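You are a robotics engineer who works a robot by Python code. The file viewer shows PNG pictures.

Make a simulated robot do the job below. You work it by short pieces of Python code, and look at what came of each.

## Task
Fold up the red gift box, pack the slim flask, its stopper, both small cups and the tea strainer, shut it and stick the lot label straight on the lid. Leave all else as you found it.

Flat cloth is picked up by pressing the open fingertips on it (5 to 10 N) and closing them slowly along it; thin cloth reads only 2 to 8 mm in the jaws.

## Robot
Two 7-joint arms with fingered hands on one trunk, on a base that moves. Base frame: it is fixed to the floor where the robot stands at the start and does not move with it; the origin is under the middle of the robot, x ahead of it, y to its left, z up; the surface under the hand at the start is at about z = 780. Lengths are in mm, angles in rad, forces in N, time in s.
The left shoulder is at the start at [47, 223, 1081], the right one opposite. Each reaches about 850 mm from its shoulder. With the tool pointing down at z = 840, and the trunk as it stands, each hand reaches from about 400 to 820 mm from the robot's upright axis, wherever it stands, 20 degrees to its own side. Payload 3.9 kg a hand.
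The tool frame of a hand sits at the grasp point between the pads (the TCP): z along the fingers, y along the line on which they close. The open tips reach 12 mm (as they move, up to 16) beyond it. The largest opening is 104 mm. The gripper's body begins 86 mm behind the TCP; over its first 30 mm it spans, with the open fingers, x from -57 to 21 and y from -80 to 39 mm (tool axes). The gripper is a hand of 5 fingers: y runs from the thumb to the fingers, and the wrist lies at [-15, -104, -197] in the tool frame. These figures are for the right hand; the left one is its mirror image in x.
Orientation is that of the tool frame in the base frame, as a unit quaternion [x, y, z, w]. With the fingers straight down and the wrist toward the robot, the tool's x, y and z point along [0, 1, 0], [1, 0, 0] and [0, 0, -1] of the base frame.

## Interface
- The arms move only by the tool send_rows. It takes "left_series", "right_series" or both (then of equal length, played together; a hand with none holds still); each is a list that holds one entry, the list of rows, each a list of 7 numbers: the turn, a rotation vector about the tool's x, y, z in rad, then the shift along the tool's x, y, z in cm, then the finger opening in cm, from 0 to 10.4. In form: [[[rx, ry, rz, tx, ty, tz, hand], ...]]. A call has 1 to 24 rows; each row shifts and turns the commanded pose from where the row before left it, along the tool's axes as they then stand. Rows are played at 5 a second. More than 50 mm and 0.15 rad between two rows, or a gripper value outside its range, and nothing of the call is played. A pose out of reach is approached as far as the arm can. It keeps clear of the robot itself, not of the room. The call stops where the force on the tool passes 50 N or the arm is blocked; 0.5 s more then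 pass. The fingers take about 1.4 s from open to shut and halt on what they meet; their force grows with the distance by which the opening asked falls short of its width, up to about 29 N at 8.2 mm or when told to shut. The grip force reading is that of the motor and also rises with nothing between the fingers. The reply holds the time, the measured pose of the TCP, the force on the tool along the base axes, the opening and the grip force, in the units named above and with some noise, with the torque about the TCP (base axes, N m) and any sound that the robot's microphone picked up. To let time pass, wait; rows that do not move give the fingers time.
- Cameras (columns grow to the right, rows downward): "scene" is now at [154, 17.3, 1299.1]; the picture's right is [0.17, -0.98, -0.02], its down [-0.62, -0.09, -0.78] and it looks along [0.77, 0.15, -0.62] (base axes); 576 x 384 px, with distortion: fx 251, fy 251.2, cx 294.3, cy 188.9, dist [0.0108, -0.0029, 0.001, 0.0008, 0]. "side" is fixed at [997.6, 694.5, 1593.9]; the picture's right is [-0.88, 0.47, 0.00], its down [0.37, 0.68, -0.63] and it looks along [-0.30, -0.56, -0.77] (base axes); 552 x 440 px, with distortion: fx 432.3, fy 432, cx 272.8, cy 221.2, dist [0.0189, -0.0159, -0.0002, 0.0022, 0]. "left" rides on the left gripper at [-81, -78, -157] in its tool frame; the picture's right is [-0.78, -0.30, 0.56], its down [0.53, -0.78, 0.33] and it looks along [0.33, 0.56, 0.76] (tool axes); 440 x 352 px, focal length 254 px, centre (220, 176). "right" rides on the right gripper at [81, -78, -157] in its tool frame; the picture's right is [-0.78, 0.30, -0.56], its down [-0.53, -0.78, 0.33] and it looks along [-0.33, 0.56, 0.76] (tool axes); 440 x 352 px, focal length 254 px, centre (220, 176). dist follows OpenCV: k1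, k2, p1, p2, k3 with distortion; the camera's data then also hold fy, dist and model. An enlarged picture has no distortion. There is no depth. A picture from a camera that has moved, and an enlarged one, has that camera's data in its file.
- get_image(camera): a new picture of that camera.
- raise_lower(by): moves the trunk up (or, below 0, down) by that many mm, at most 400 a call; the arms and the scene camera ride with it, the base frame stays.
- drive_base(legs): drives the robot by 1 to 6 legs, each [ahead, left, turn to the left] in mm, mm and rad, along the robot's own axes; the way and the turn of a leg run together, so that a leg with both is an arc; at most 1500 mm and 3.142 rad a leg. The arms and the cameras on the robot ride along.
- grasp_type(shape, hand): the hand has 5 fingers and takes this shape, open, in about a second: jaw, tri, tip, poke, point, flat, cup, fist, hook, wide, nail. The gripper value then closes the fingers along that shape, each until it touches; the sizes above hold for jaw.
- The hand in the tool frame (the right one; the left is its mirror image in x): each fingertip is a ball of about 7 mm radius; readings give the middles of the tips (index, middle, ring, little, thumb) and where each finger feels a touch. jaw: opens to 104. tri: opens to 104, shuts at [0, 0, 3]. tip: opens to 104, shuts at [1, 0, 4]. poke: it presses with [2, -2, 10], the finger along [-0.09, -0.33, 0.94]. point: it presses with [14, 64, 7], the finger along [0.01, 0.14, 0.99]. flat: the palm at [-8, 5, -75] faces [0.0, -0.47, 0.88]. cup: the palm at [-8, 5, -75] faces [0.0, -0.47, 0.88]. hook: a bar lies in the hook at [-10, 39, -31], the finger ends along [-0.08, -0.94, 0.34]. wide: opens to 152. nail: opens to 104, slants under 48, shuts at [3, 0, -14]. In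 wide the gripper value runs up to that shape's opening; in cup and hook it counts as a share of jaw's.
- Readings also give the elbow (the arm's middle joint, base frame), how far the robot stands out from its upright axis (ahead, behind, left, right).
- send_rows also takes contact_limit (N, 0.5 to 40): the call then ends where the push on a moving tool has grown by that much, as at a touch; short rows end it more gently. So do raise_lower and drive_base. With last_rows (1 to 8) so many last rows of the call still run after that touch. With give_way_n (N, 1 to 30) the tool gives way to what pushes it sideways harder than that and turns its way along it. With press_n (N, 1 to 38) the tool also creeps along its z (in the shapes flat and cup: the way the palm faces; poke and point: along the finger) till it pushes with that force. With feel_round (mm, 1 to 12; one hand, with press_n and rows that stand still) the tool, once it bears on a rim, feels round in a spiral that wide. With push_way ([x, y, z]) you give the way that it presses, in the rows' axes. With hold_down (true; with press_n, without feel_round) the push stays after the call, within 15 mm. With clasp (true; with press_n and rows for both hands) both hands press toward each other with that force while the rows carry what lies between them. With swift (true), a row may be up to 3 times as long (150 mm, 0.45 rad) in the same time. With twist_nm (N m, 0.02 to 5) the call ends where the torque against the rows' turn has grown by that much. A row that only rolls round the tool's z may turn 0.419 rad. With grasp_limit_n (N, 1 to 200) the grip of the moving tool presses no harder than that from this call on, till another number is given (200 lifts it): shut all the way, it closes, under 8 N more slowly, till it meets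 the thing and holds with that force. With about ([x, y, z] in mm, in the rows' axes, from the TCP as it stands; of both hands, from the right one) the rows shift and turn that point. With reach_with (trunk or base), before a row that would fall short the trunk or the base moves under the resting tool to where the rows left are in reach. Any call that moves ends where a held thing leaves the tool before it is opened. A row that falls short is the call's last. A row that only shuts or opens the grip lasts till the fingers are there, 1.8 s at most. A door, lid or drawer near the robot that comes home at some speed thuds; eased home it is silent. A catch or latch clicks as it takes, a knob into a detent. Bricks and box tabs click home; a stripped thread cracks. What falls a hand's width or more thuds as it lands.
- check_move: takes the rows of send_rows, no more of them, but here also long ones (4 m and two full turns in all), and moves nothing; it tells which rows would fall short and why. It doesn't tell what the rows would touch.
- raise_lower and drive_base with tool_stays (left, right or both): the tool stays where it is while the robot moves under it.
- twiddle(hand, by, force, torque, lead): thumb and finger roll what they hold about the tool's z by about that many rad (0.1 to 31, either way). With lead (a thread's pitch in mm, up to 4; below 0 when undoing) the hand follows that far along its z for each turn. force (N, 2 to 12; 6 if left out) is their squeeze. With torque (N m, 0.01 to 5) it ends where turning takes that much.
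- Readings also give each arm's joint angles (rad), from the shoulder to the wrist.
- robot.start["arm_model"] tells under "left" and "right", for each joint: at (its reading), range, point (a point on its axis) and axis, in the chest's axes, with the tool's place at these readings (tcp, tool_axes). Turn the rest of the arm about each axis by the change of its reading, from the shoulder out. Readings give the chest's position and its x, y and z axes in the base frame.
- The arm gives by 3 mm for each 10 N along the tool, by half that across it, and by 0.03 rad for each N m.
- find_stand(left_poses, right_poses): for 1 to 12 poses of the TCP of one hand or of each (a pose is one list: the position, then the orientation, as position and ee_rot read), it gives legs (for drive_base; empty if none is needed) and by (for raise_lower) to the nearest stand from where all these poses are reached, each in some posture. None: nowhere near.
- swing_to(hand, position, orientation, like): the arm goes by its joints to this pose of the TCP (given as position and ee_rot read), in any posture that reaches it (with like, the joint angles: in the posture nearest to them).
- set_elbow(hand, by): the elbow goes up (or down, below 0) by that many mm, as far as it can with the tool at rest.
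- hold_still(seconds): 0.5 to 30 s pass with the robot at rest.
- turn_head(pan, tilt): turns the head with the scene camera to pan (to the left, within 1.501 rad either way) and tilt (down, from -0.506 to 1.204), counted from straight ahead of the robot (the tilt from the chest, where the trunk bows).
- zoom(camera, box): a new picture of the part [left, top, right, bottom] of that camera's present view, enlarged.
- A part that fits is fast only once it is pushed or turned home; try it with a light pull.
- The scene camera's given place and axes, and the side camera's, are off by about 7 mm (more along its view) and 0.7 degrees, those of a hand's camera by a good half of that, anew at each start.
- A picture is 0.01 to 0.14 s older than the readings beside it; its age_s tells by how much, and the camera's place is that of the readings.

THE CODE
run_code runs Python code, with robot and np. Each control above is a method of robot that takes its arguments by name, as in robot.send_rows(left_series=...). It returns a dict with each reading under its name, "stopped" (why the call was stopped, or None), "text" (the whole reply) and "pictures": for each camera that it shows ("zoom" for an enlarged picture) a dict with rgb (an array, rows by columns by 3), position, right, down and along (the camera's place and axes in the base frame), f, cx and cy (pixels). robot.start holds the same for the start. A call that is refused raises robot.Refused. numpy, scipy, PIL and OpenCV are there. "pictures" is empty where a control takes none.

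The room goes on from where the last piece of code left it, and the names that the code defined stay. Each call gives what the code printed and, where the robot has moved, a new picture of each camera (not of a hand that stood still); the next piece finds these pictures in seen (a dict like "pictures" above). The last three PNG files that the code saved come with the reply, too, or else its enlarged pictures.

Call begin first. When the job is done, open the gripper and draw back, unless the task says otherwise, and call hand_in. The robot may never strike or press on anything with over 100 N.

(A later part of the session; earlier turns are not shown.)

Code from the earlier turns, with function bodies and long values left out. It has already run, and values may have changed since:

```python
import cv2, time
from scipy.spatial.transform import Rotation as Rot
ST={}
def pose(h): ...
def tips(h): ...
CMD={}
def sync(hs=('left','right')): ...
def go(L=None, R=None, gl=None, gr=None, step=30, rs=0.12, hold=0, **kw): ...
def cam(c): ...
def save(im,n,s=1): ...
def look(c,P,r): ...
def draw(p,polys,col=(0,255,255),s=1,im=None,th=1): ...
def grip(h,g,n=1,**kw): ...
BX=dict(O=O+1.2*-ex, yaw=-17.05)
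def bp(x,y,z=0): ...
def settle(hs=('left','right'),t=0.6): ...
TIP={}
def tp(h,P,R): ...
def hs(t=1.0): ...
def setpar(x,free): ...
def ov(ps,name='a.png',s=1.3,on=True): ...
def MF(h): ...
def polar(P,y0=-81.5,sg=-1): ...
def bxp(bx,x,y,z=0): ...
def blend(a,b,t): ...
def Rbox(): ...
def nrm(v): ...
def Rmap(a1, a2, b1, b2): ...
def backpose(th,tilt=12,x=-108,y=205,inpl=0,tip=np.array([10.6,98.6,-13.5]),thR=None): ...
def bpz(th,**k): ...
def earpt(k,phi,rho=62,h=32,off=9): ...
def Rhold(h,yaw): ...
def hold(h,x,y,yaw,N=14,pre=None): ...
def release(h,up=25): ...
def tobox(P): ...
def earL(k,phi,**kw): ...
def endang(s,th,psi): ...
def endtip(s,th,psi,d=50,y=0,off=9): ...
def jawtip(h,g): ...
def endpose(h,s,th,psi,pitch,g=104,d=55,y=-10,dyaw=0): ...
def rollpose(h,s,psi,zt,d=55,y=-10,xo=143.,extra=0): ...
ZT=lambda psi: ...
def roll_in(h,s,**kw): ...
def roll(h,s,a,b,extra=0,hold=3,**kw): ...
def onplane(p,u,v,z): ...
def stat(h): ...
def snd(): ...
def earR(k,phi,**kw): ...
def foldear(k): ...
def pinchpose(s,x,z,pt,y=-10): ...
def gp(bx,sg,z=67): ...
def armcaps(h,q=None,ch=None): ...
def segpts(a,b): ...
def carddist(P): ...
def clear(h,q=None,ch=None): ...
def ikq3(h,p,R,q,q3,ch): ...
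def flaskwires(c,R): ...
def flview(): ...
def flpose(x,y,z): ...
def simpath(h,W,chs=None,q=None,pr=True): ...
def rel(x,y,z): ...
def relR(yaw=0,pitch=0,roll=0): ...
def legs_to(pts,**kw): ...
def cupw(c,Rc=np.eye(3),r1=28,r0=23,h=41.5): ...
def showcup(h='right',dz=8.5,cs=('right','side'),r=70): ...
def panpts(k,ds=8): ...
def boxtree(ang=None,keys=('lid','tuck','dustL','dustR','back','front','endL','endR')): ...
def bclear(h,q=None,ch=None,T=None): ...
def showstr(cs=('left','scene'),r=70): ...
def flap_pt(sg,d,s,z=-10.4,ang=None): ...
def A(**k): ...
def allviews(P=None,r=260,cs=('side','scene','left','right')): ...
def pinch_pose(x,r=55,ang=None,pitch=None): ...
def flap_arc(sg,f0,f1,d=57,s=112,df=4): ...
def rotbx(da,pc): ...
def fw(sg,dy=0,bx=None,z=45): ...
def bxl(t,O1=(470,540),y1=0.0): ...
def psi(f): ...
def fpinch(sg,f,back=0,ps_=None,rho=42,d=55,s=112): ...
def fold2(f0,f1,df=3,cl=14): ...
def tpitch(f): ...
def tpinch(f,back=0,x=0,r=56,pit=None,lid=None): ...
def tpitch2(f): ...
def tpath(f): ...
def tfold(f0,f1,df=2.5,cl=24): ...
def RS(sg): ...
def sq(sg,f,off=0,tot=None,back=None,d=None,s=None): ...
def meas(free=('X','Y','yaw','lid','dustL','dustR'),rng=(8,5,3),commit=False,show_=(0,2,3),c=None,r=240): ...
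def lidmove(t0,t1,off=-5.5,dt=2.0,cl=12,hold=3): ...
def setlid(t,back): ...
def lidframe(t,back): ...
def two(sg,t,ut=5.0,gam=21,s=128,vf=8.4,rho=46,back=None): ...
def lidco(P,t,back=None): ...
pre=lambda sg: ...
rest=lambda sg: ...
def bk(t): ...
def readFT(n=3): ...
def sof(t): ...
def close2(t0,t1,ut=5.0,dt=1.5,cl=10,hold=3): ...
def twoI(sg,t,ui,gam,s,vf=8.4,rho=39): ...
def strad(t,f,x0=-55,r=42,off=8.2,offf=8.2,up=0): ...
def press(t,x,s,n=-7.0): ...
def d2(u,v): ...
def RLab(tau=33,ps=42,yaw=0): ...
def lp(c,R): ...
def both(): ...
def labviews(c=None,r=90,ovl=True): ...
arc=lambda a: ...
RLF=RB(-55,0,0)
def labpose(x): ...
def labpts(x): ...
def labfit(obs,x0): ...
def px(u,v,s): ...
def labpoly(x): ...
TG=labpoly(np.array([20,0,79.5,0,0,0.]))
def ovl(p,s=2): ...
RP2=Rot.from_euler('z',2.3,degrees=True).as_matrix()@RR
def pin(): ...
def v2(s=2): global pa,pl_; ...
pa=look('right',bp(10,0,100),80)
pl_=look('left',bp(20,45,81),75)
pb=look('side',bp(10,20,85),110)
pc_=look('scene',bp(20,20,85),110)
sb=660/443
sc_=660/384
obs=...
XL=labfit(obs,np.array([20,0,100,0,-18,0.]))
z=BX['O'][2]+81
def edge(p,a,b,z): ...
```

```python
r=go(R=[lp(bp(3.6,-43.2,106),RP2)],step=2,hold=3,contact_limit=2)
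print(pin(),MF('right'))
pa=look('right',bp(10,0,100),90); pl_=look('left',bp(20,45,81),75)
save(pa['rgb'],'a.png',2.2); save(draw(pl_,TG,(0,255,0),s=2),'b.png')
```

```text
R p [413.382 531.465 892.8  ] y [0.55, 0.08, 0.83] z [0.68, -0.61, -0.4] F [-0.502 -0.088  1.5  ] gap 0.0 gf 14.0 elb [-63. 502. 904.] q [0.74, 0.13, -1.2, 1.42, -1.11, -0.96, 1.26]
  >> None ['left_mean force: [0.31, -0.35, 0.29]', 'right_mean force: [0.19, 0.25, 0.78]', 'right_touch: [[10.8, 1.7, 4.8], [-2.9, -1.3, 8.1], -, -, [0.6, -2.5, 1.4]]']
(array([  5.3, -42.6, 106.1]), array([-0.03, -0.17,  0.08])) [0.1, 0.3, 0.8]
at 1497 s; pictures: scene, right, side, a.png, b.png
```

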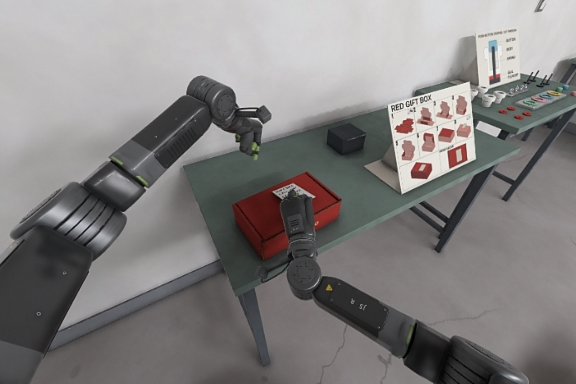

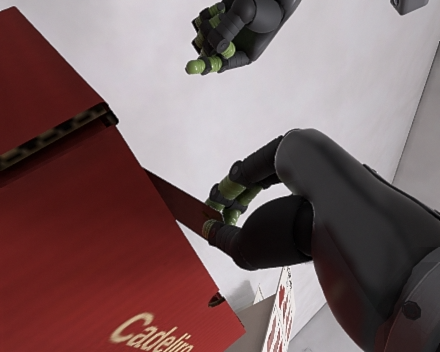

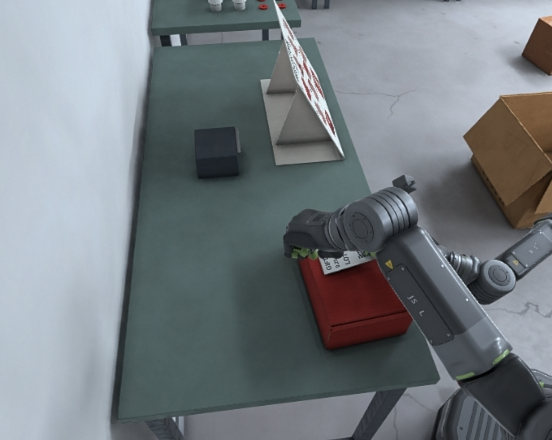

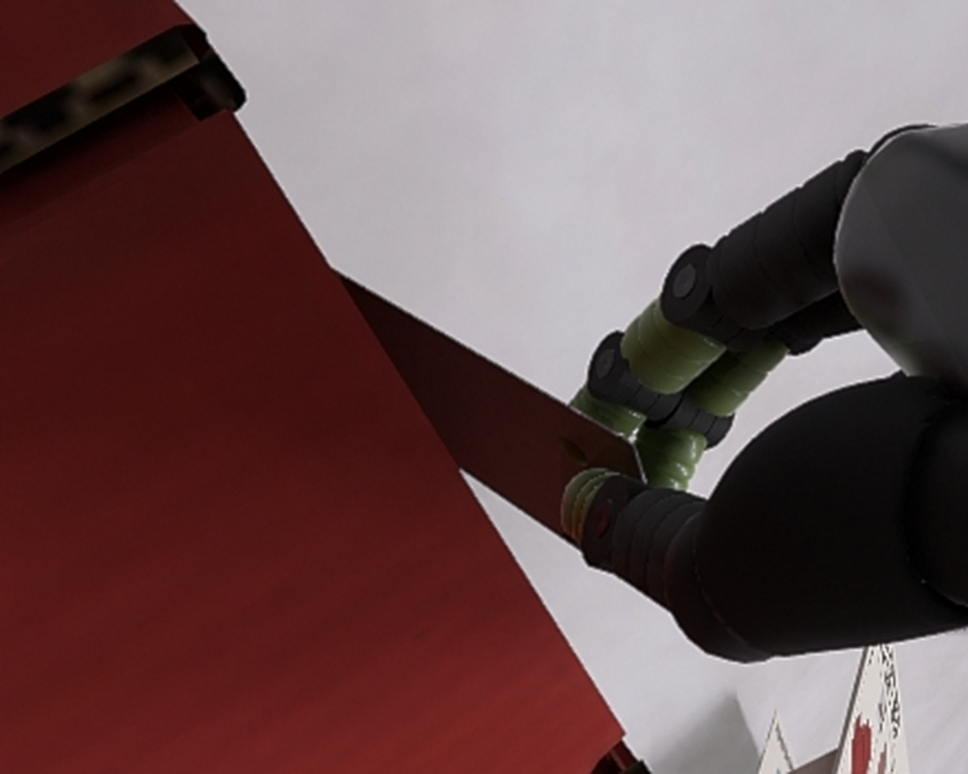

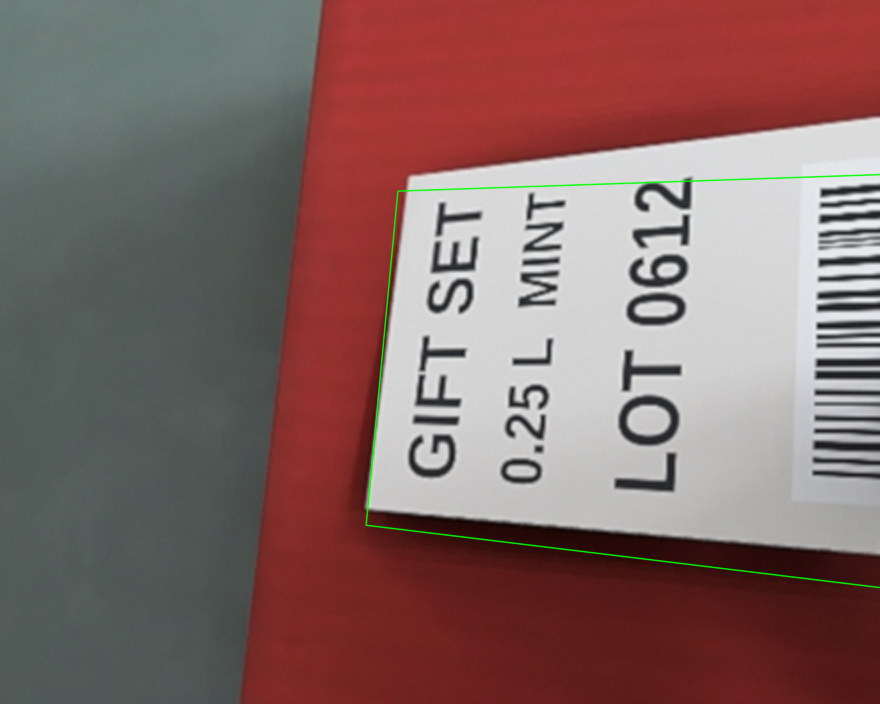

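```python
pb=look('side',bp(10,20,85),110); pc_=look('scene',bp(20,20,85),90)
save(pc_['rgb'],'a.png',2); save(pb['rgb'],'b.png',2)
```

```text
at 1497 s; pictures: a.png, b.png
```

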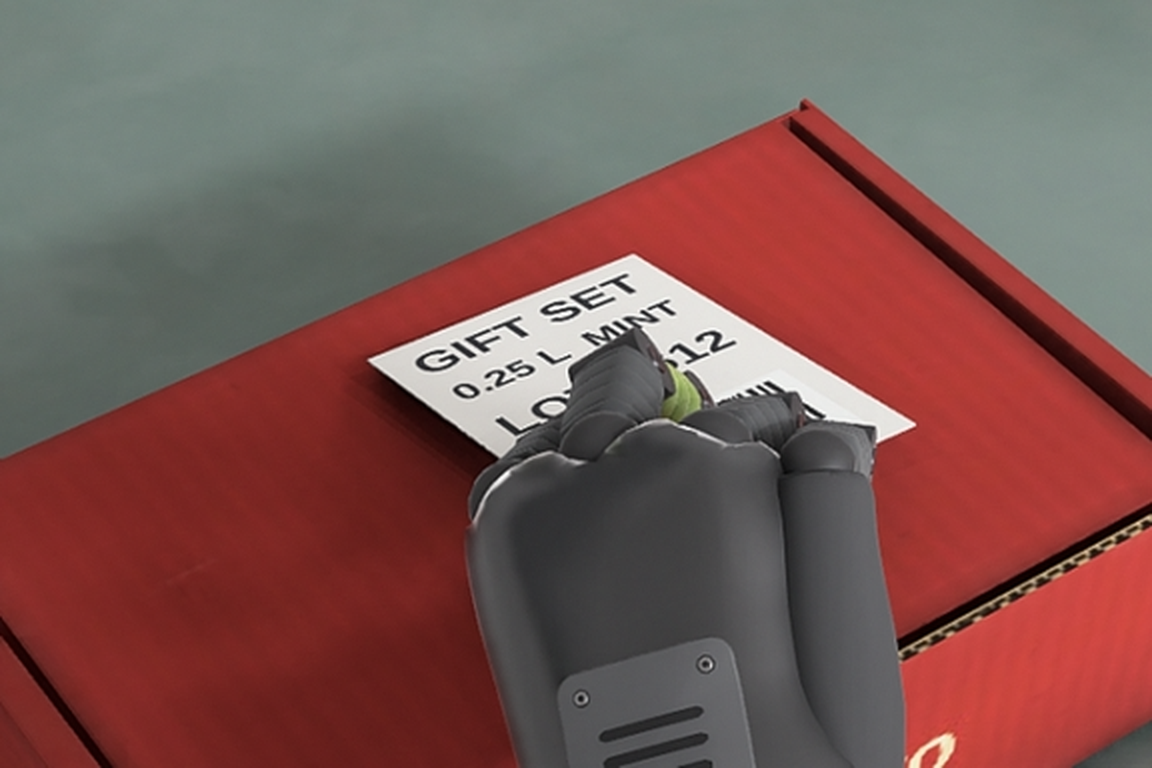

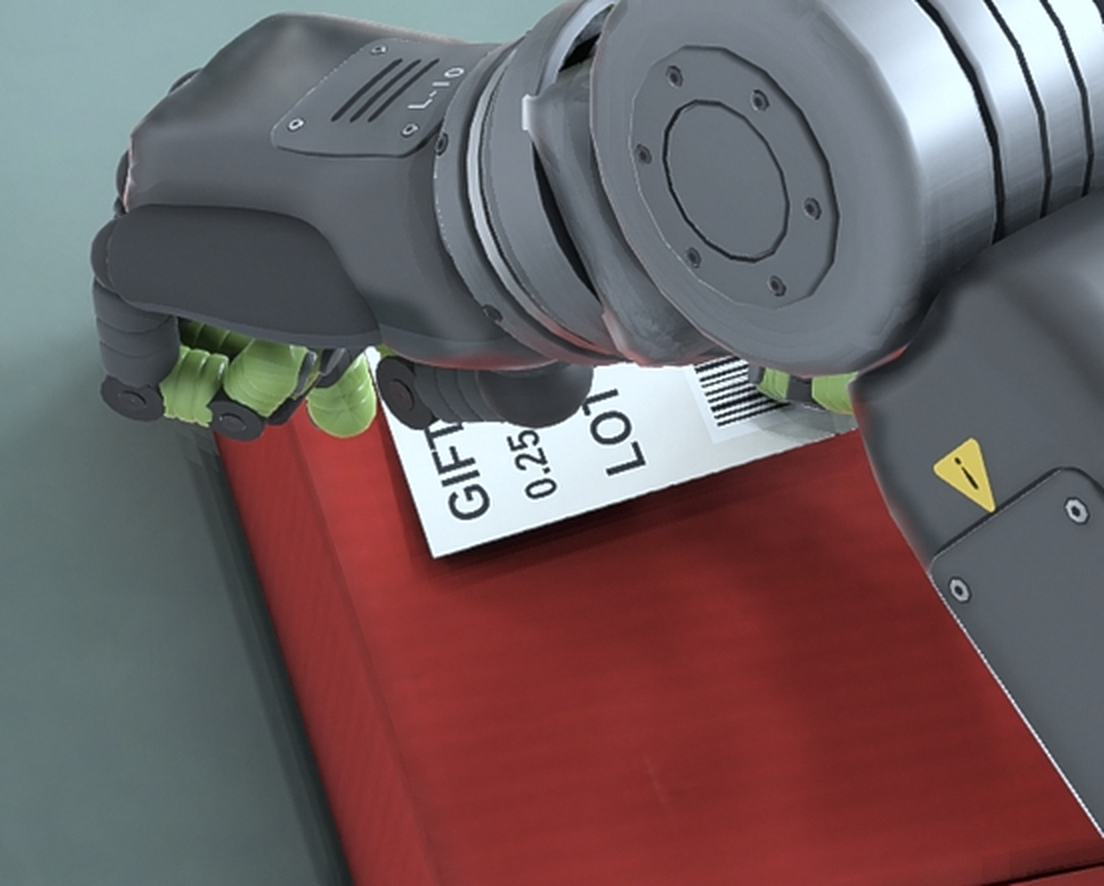

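```python
obs=[(pa,'nL',*px(636,442,2.2)),
(pl_,'fL',*px(365,509,2)),(pl_,'fR',*px(409,176,2)),(pb,'fL',*px(434,557,2)),(pc_,'fL',*px(366,360,2)),(pc_,'fR',*px(633,253,2)),(pc_,'nR',*px(917,425,2))]
XL=labfit(obs,XL)
edge(pl_,px(365,509,2),px(409,176,2),z)
edge(pc_,px(366,360,2),px(633,253,2),z)
edge(pc_,px(0,460,2),px(785,116,2),z)
Rl=Rot.from_euler('ZXY',XL[3:6],degrees=True).as_matrix()
pR,RR=pose('right'); print([ (Rl.T@(tobox(pR+RR@np.array(t))-XL[:3])).round(1) for t in ST['right_touch'] if t])
print([tobox(t).round(1) for t in tips('right')])
print(TIP, [tobox(t).round(1) for t in tips('left')])
```

```text
x [ 21.8   0.6  95.3  -1.4 -13.8   1.6] res [ 0.3  0.3 -0.5 -0.4 -0.2 -0.   0.4  0.1 -0.1  0.2  0.3  0.1 -0.6  0. ]
fL [-15.1  57.4  82.7]
fR [61.4 55.1 80.5]
nL [-17.7 -53.9 110.1]
nR [ 58.7 -56.3 107.9]
[-15.2  57.4  81. ] [61.1 54.8 81. ] ang -1.98
[-13.9  59.3  81. ] [60.9 54.9 81. ] ang -3.34
[-100.8   78.7   81. ] [125.4  77.7  81. ] ang -0.26
[array([-21.4, -35.7,  -1.3]), array([ -8.8, -42.6,  -1.1]), array([-15.8, -45.7,  -1.7])]
[array([  0.3, -32.6, 107.5]), array([ 10. , -46.3, 112.2]), array([ -21.4, -100.5,  140.3]), array([ -15.2, -110.1,  146.5]), array([  5.5, -44.6,  99.9])]
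{'left': array([-2.3,  0.3,  3.1]), 'right': array([2.6, 0.8, 3.5])} [array([-40.3,  97.1, 191.4]), array([-48.7, 105.6, 239.9]), array([-61.6, 115.2, 249.3]), array([-69.6, 124.7, 254.5]), array([-40.5,  92.1, 235. ])]
at 1497 s; pictures: none, as the robot has not moved
```

```python
def rotabout(T,c,deg):
    Q=Rot.from_euler('z',deg,degrees=True).as_matrix(); return (c+Q@(T[0]-c),Q@T[1])
r=go(R=rotabout(CMD['right'],bp(30,40,81),1.5),step=1,rs=0.01,hold=2,contact_limit=2)
print(pin(),MF('right'))
pl_=look('left',bp(20,45,81),75); pc_=look('scene',bp(20,20,85),90)
save(draw(pl_,TG,(0,255,0),s=2),'b.png'); save(pc_['rgb'],'a.png',2)
W=[tp('left',bp(15,60,150),RLF),tp('left',bp(15,50,100),RLF),tp('left',bp(15,50,88),RLF)]
simpath('left',W)
for k,(a,b,r_) in armcaps('right').items(): print(k,tobox(a).round(),tobox(b).round())
p_,R_=W[-1]; print('left cam',tobox(p_+R_@[-81,-78,-157]).round(),'wrist',tobox(p_+R_@[15,-104,-197]).round(), 'knuckle',tobox(p_+R_@[0,-30,-24]).round())
```

```text
R p [413.074 528.125 892.3  ] y [0.55, 0.1, 0.83] z [0.7, -0.59, -0.4] F [-0.575  0.098  0.9  ] gap 0.0 gf 14.4 elb [-66. 494. 903.] q [0.74, 0.16, -1.2, 1.44, -1.11, -0.93, 1.28]
  >> None ['left_mean force: [-0.1, -0.2, -0.15]', 'right_mean force: [0.28, 0.41, 0.78]', 'right_touch: [[9.5, 2.0, 5.0], [-2.9, -0.5, 8.3], -, -, [0.0, -3.0, 1.1]]']
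(array([  8.6, -43.2, 105.6]), array([-0.33, -0.29,  1.76])) [0.1, 0.5, 0.8]
[519. 532. 938.] err 0.0 mj 0.71 elb [ 340.  893. 1080.] {'upper': 703, 'fore': 435, 'wrist': 420, 'hand': 347, 'cam': 384}
[509. 531. 888.] err 0.0 mj 0.71 elb [ 335.  898. 1055.] {'upper': 705, 'fore': 429, 'wrist': 415, 'hand': 347, 'cam': 378}
[509. 531. 876.] err 0.0 mj 0.71 elb [ 333.  898. 1050.] {'upper': 706, 'fore': 428, 'wrist': 414, 'hand': 348, 'cam': 377}
upper [-166. -662.  367.] [  -3. -524.  118.]
fore [  -3. -524.  118.] [-106. -239.  106.]
wrist [-101. -237.   81.] [-111. -242.  130.]
hand [-106. -239.  106.] [ -37. -109.  148.]
cam [-153. -148.   74.] [-132. -200.   95.]
left cam [ -4. -59. 248.] wrist [-80.   4. 288.] knuckle [-11.  35. 115.]
at 1498 s; pictures: scene, side, b.png, a.png
```

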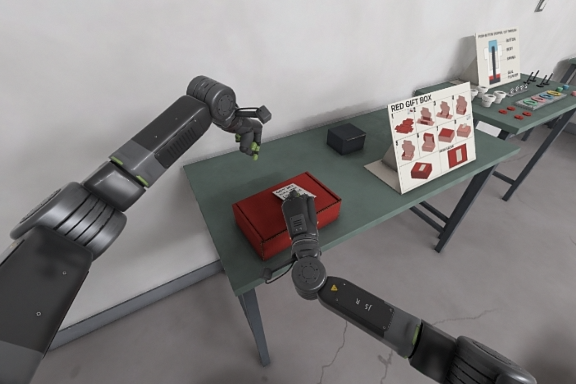

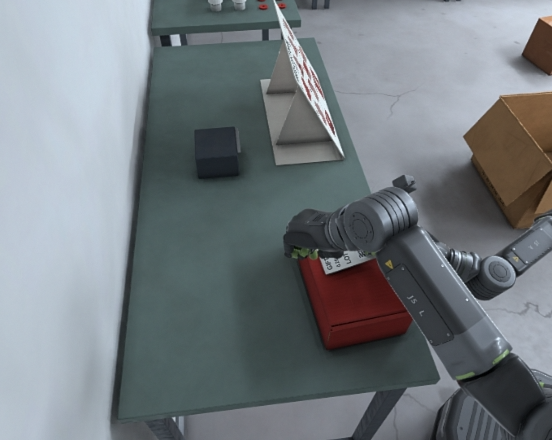

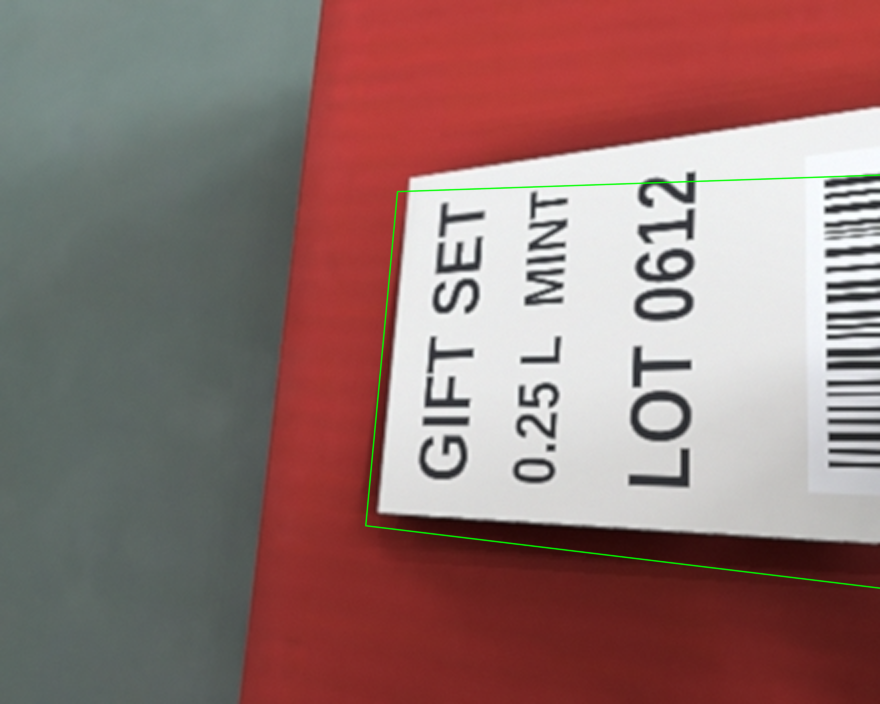

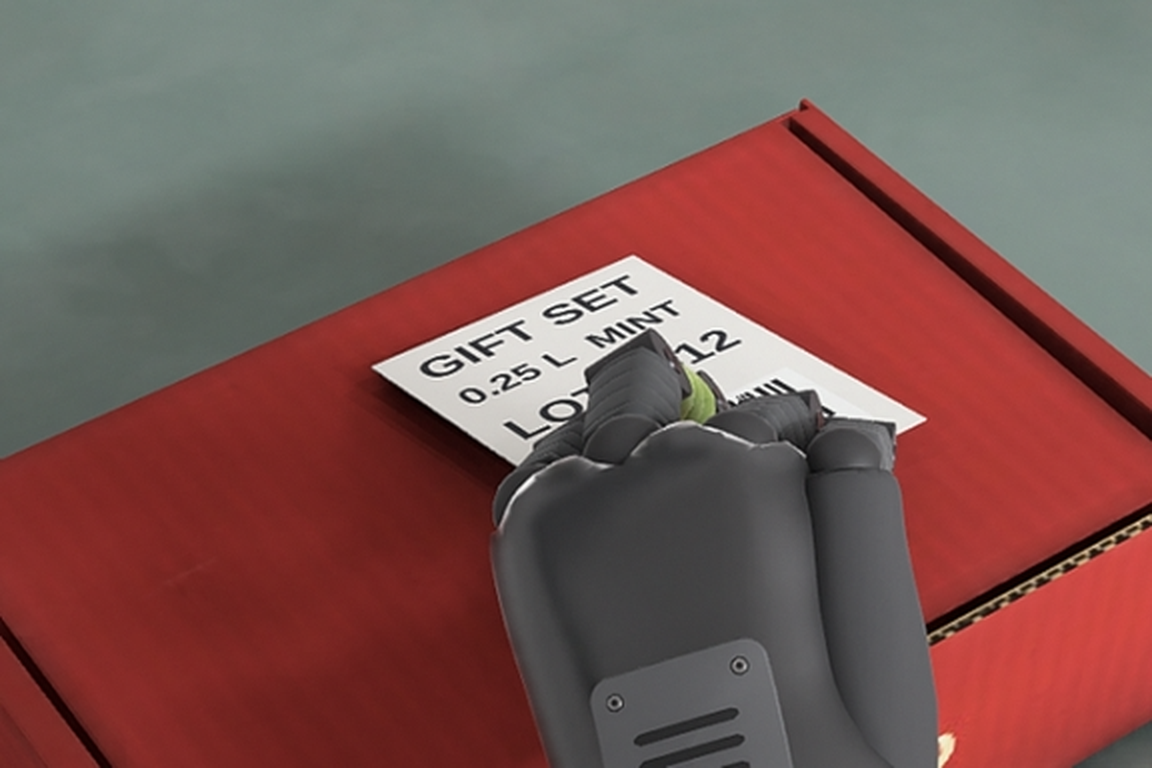

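```python
obs=[(pl_,'fL',*px(377,513,2)),(pl_,'fR',*px(410,178,2)),(pc_,'fL',*px(371,367,2)),(pc_,'fR',*px(633,255,2)),(pc_,'nR',*px(928,419,2))]
XL=labfit(obs,XL)
edge(pl_,px(377,513,2),px(410,178,2),z)
edge(pc_,px(371,367,2),px(633,255,2),z)
sync(['left'])
r=go(L=[tp('left',bp(20,62,150),RLF),tp('left',bp(22,47,106),RLF)],step=12,hold=2,contact_limit=3)
print([tobox(t).round(1) for t in tips('left')][:1],MF('left'),MF('right'))
pl_=cam('left'); pc_=look('scene',bp(20,20,120),130)
save(draw(pl_,TG,(0,255,0),s=2),'b.png'); save(pc_['rgb'],'a.png',2)
```

```text
x [ 23.2  -1.4  95.9   0.8 -13.9   2. ] res [ 0.1 -0.2 -0.   0.1 -0.2  0.   0.1 -0.  -0.   0. ]
fL [-15.7  54.1  83.4]
fR [60.7 54.5 80.8]
nL [-14.3 -57.2 111. ]
nR [ 62.2 -56.8 108.3]
[-15.6  54.9  81. ] [60.7 54.4 81. ] ang -0.32
[-14.2  56.4  81. ] [60.5 54.3 81. ] ang -1.67
L p [507.423 523.159 893.6  ] y [0.65, -0.76, 0.0] z [0.0, -0.0, -1.0] F [ 0.482 -0.134 -0.1  ] gap 0.0 gf 0.1 elb [ 334.  891. 1058.] q [1.29, 0.29, -1.07, 1.02, 0.84, -1.12, 0.4]
  >> None ['left_mean force: [0.29, -0.25, -0.54]', 'right_mean force: [0.21, -0.1, 0.38]', 'right_touch: [[10.0, 2.0, 4.9], [-5.2, -1.2, 7.3], -, -, [-0.6, -1.5, 2.0]]']
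[array([ 22.6,  47.5, 106.4])] [0.4, -0.1, -0.5] [0.2, -0.0, 0.4]
at 1504 s; pictures: scene, left, side, b.png, a.png
```

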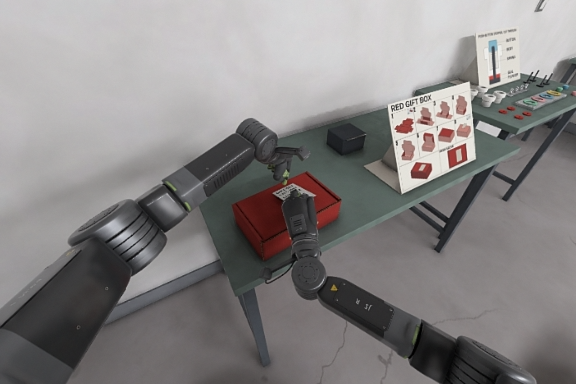

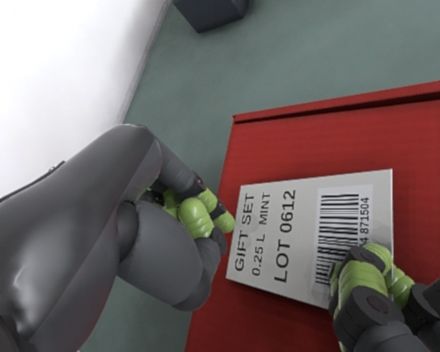

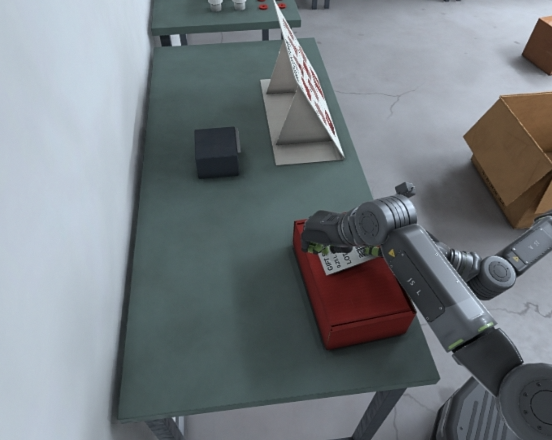

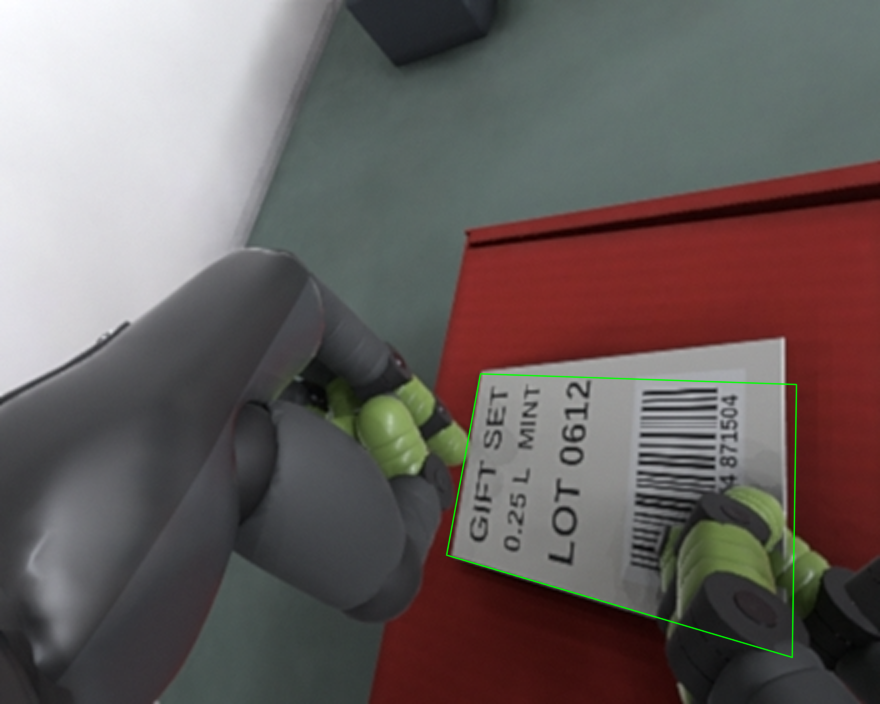

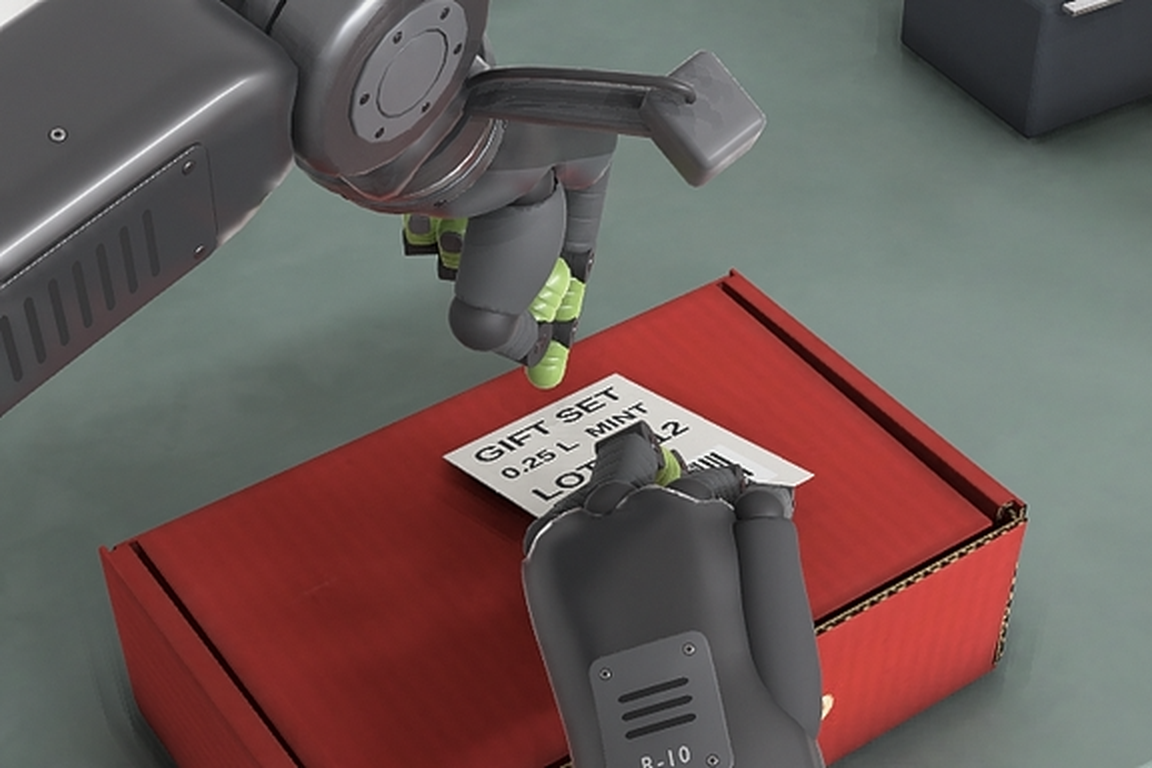

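```python
r=go(L=[tp('left',bp(21.5,45,94),RLF)],step=4,hold=1,contact_limit=1.5,verbose=False)
r=go(L=[tp('left',bp(21.5,45,87),RLF)],step=0.7,contact_limit=1.3)
settle(('left',)); print(tobox(tips('left')[0]).round(1),MF('left'),MF('right'),ST['left_touch'])
pl_=look('left',bp(20,10,85),80); pc_=look('scene',bp(20,20,85),90)
save(draw(pl_,TG,(0,255,0),s=2),'b.png'); save(pc_['rgb'],'a.png',2)
```

```text
L p [503.597 523.062 878.7  ] y [0.65, -0.76, 0.0] z [0.0, -0.0, -1.0] F [0.123 1.336 0.9  ] gap 0.0 gf 0.1 elb [ 329.  892. 1050.] q [1.26, 0.28, -1.08, 1.02, 0.82, -1.09, 0.41]
  >> stopped in row 10 (left hand): the force on the tool changed by as much as was asked; the commanded pose now lies on the row's line, as far along as the tool got ['left_touch: [[-5.1, 3.9, 10.7], -, -, -, -]', 'right_touch: [[10.0, 2.1, 5.3], [-4.8, -2.2, 6.0], -, -, [-0.9, -2.2, 1.1]]', "stopped in row 10 (left hand): the force on the tool changed by as much as was asked; the commanded pose now lies on the row's line, as far along as the tool got"]
[23.7 44.8 90.4] [0.3, 0.2, 1.6] [0.1, 0.3, 0.5] [[-4.2, 4.5, 11.4], None, None, None, None]
at 1508 s; pictures: scene, left, side, b.png, a.png
```

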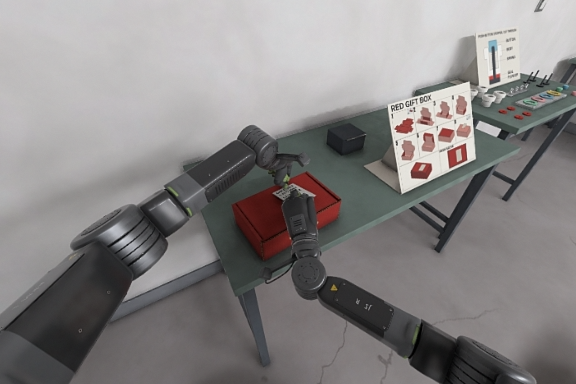

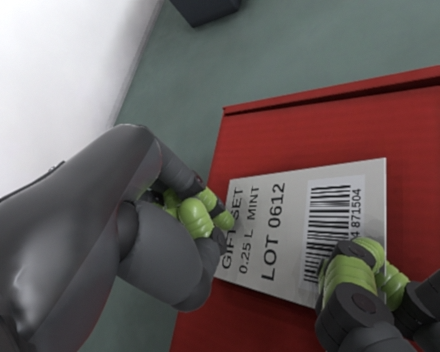

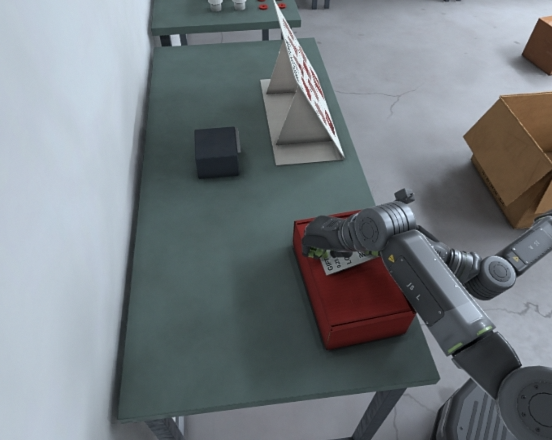

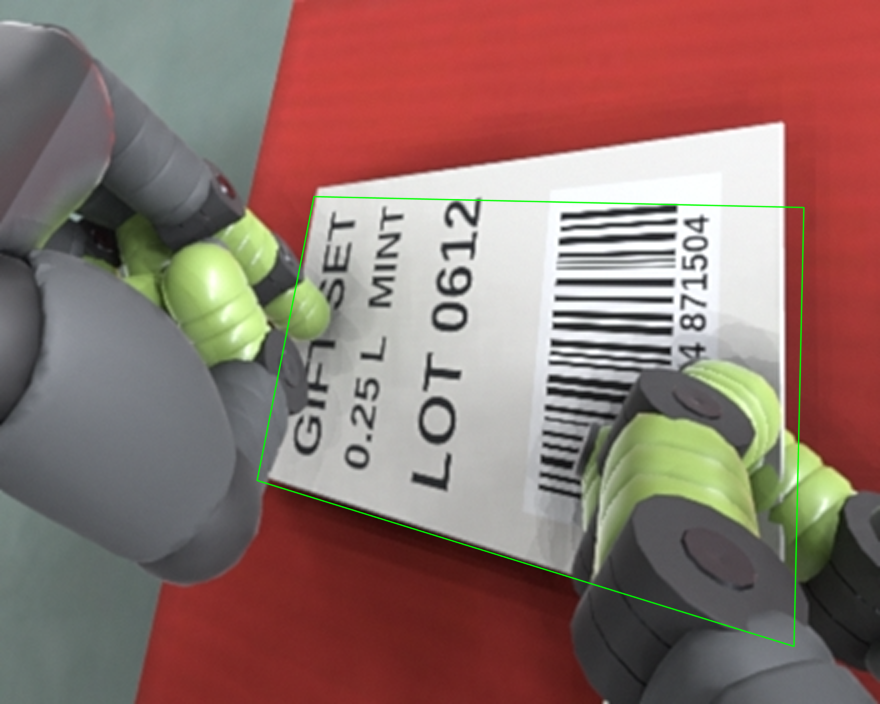

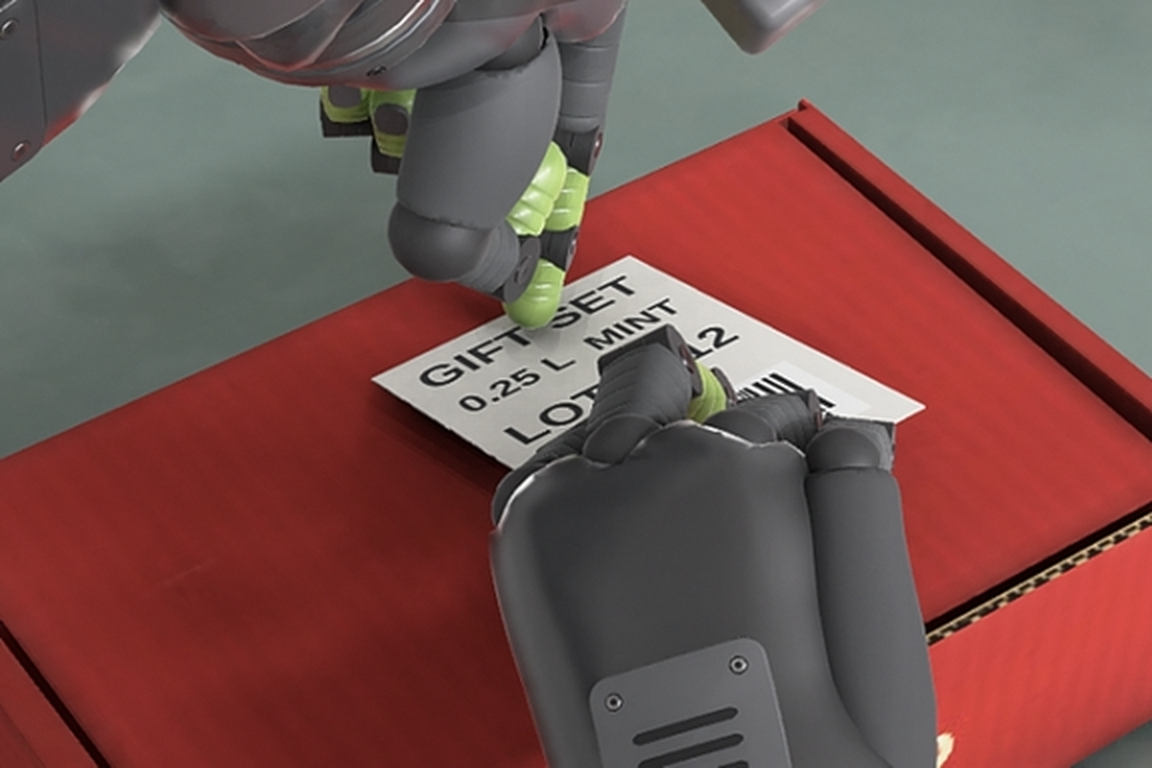

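```python
obs=[(pl_,'nR',*px(783,122,2)),(pl_,'fR',*px(318,188,2)),(pc_,'fL',*px(371,379,2)),(pc_,'fR',*px(630,256,2)),(pc_,'nR',*px(925,406,2))]
XL=labfit(obs,XL)
edge(pc_,px(371,379,2),px(630,256,2),z-0.5)
edge(pc_,px(0,460,2),px(785,116,2),z)
edge(pl_,px(137,700,2),px(297,2,2),z)
edge(pl_,px(270,478,2),px(318,188,2),z)
pb=look('side',bp(10,20,85),110); pa=look('right',bp(10,-30,100),80)
save(pb['rgb'],'a.png',2); save(pa['rgb'],'b.png',2)
```

```text
x [ 23.4  -1.2  95.7   1.3 -15.3  -0.2] res [-0.1  0.1  0.5 -0.1 -0.3  0.1 -0.1 -0.3  0.2 -0. ]
fL [-16.1  53.2  80.4]
fR [60.4 55.  80.6]
nL [-13.6 -57.4 110.7]
nR [ 62.9 -55.6 110.9]
[-15.9  53.   80.5] [60.3 54.6 80.5] ang 1.18
[-100.4   78.5   81. ] [125.8  77.3  81. ] ang -0.29
[-76.2  79.3  81. ] [122.5  77.6  81. ] ang -0.49
[-16.7  52.3  81. ] [60.2 55.3 81. ] ang 2.2
at 1508 s; pictures: a.png, b.png
```

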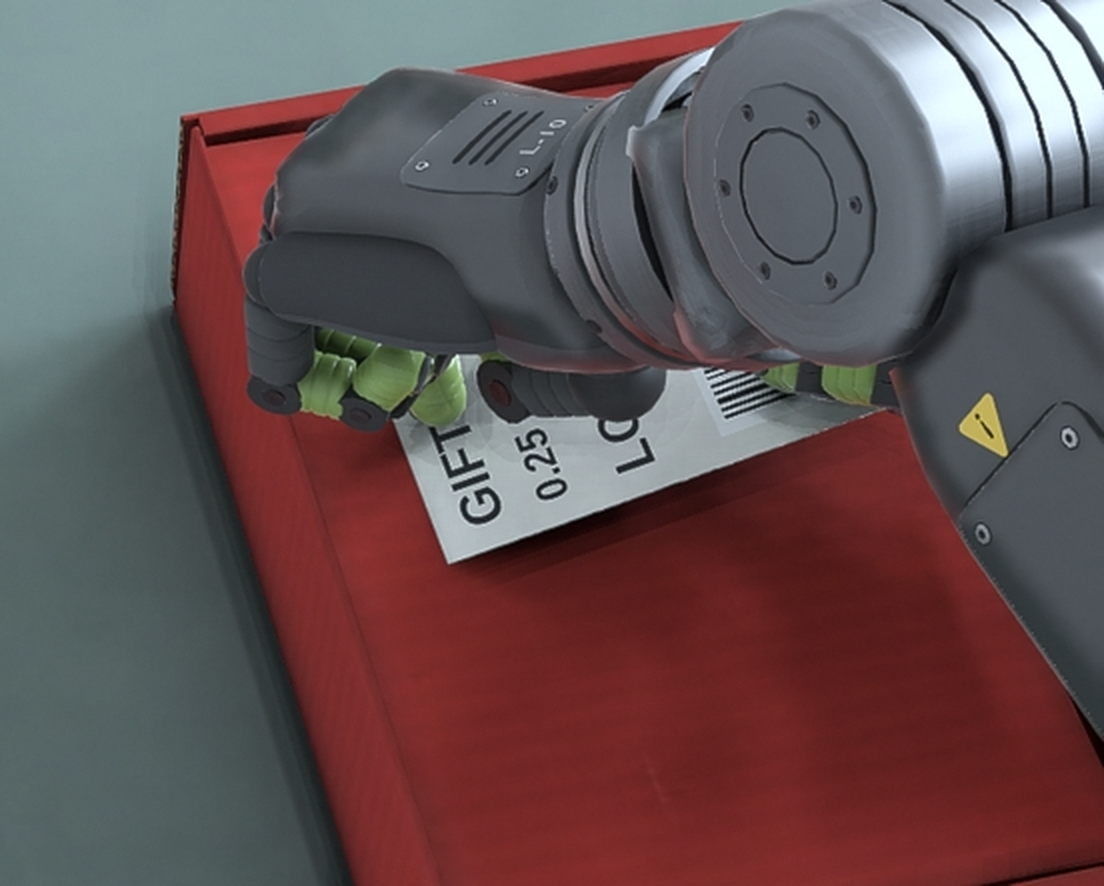

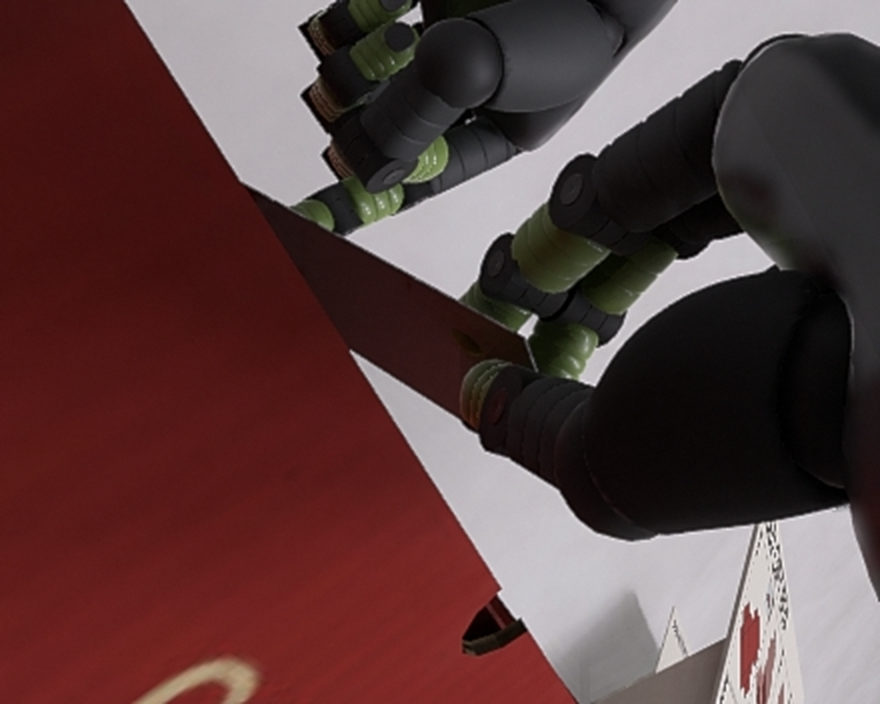

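```python
T_=rotabout(CMD['right'],bp(22,50,81),-1.5); T_=(T_[0]+Rbox()@[0,-0.7,-3],T_[1])
r=go(R=T_,step=1,rs=0.01,hold=2,contact_limit=2)
print(pin(),MF('right'),MF('left'))
pl_=look('left',bp(20,10,85),80); pc_=look('scene',bp(20,20,85),90)
save(pl_['rgb'],'b.png',2); save(pc_['rgb'],'a.png',2)
```

```text
R p [412.436 529.487 891.4  ] y [0.55, 0.08, 0.83] z [0.69, -0.61, -0.39] F [0.373 0.145 1.3  ] gap 0.0 gf 13.9 elb [-62. 500. 904.] q [0.73, 0.14, -1.2, 1.43, -1.12, -0.96, 1.28]
  >> None ['left_mean force: [-0.11, 0.03, 0.11]', 'right_mean force: [0.35, -0.32, 0.79]', 'right_touch: [[9.5, 2.1, 5.2], [-5.5, -2.0, 7.4], -, -, [-1.1, -2.1, 1.3]]']
(array([  7.2, -43.7, 104.7]), array([-0.19, -0.65,  0.39])) [0.4, -0.2, 0.8] [-0.1, -0.0, 0.1]
at 1510 s; pictures: scene, side, b.png, a.png
```

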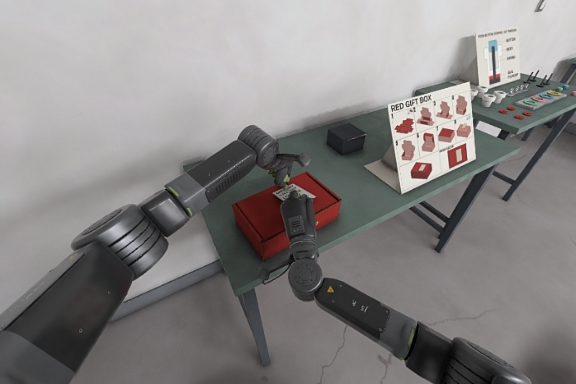

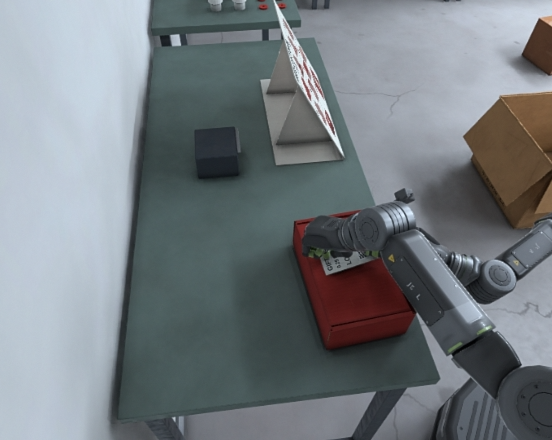

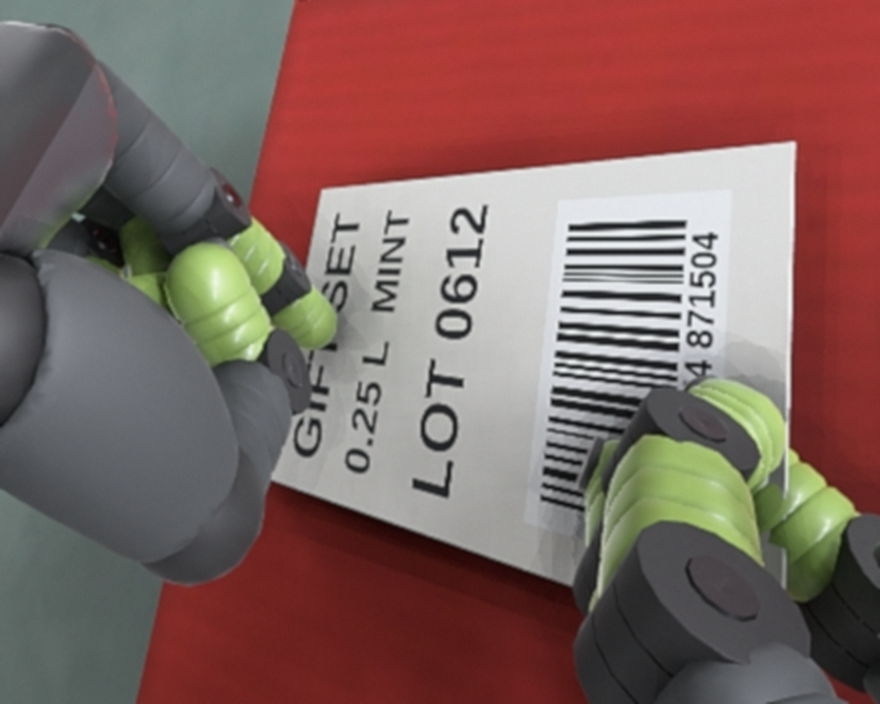

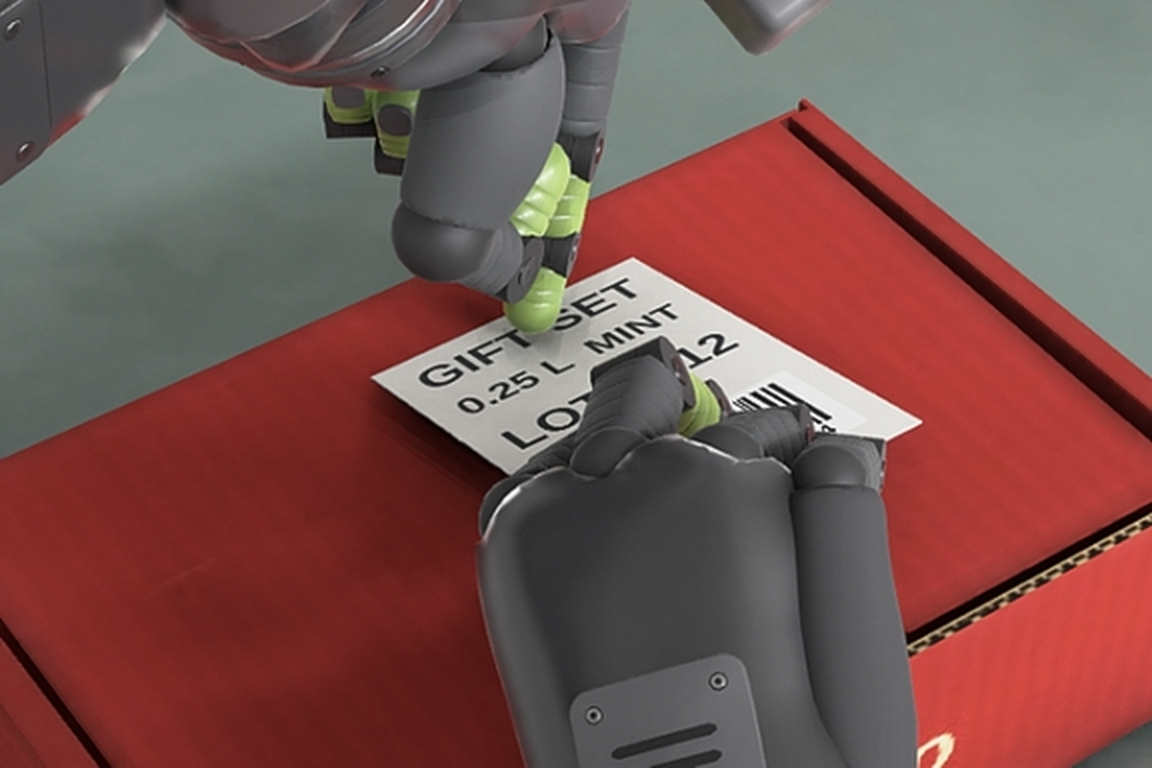

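```python
obs=[(pl_,'nR',*px(795,141,2)),(pl_,'fR',*px(322,188,2)),(pc_,'fL',*px(370,377,2)),(pc_,'fR',*px(633,257,2)),(pc_,'nR',*px(922,422,2))]
XL=labfit(obs,XL)
edge(pc_,px(370,377,2),px(633,257,2),z-0.5)
sync(['left'])
r=grip('left',0,n=4,press_n=1.5,push_way=[0,0,1],hold_down=True)
print(tobox(tips('left')[0]).round(1),MF('left'),MF('right'),ST['left_touch'])
pl_=look('left',bp(20,10,85),80); pc_=look('scene',bp(20,20,85),90)
save(pl_['rgb'],'b.png',2); save(pc_['rgb'],'a.png',2)
```

```text
x [ 22.4  -1.6  94.5   0.1 -14.   -0.2] res [-0.1  0.2  0.3  0.1 -0.1  0.  -0.  -0.3  0.2 -0. ]
fL [-15.9  53.9  80.5]
fR [60.6 54.1 80.7]
nL [-15.8 -57.4 108.2]
nR [ 60.7 -57.2 108.4]
[-15.9  53.9  80.5] [60.5 53.9 80.5] ang 0.06
L p [503.607 524.139 877.6  ] y [0.65, -0.76, 0.0] z [0.0, -0.0, -1.0] F [0.989 0.493 2.2  ] gap 0.0 gf 0.0 elb [ 331.  892. 1050.] q [1.26, 0.28, -1.08, 1.01, 0.82, -1.09, 0.41]
  >> None ['left_mean force: [0.13, -0.21, 1.06]', 'left_still pressing with: 1.5', 'left_touch: [[-5.1, 2.0, 9.4], -, -, -, -]', 'right_mean force: [0.24, -0.11, 0.75]', 'right_touch: [[11.1, 1.5, 4.8], [-5.4, -2.4, 6.1], -, -, [-1.0, -2.6, 0.9]]']
[20.4 41.5 91. ] [0.2, -0.1, 1.1] [0.3, -0.0, 0.8] [[-5.1, 2.0, 9.4], None, None, None, None]
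at 1511 s; pictures: scene, side, b.png, a.png
```

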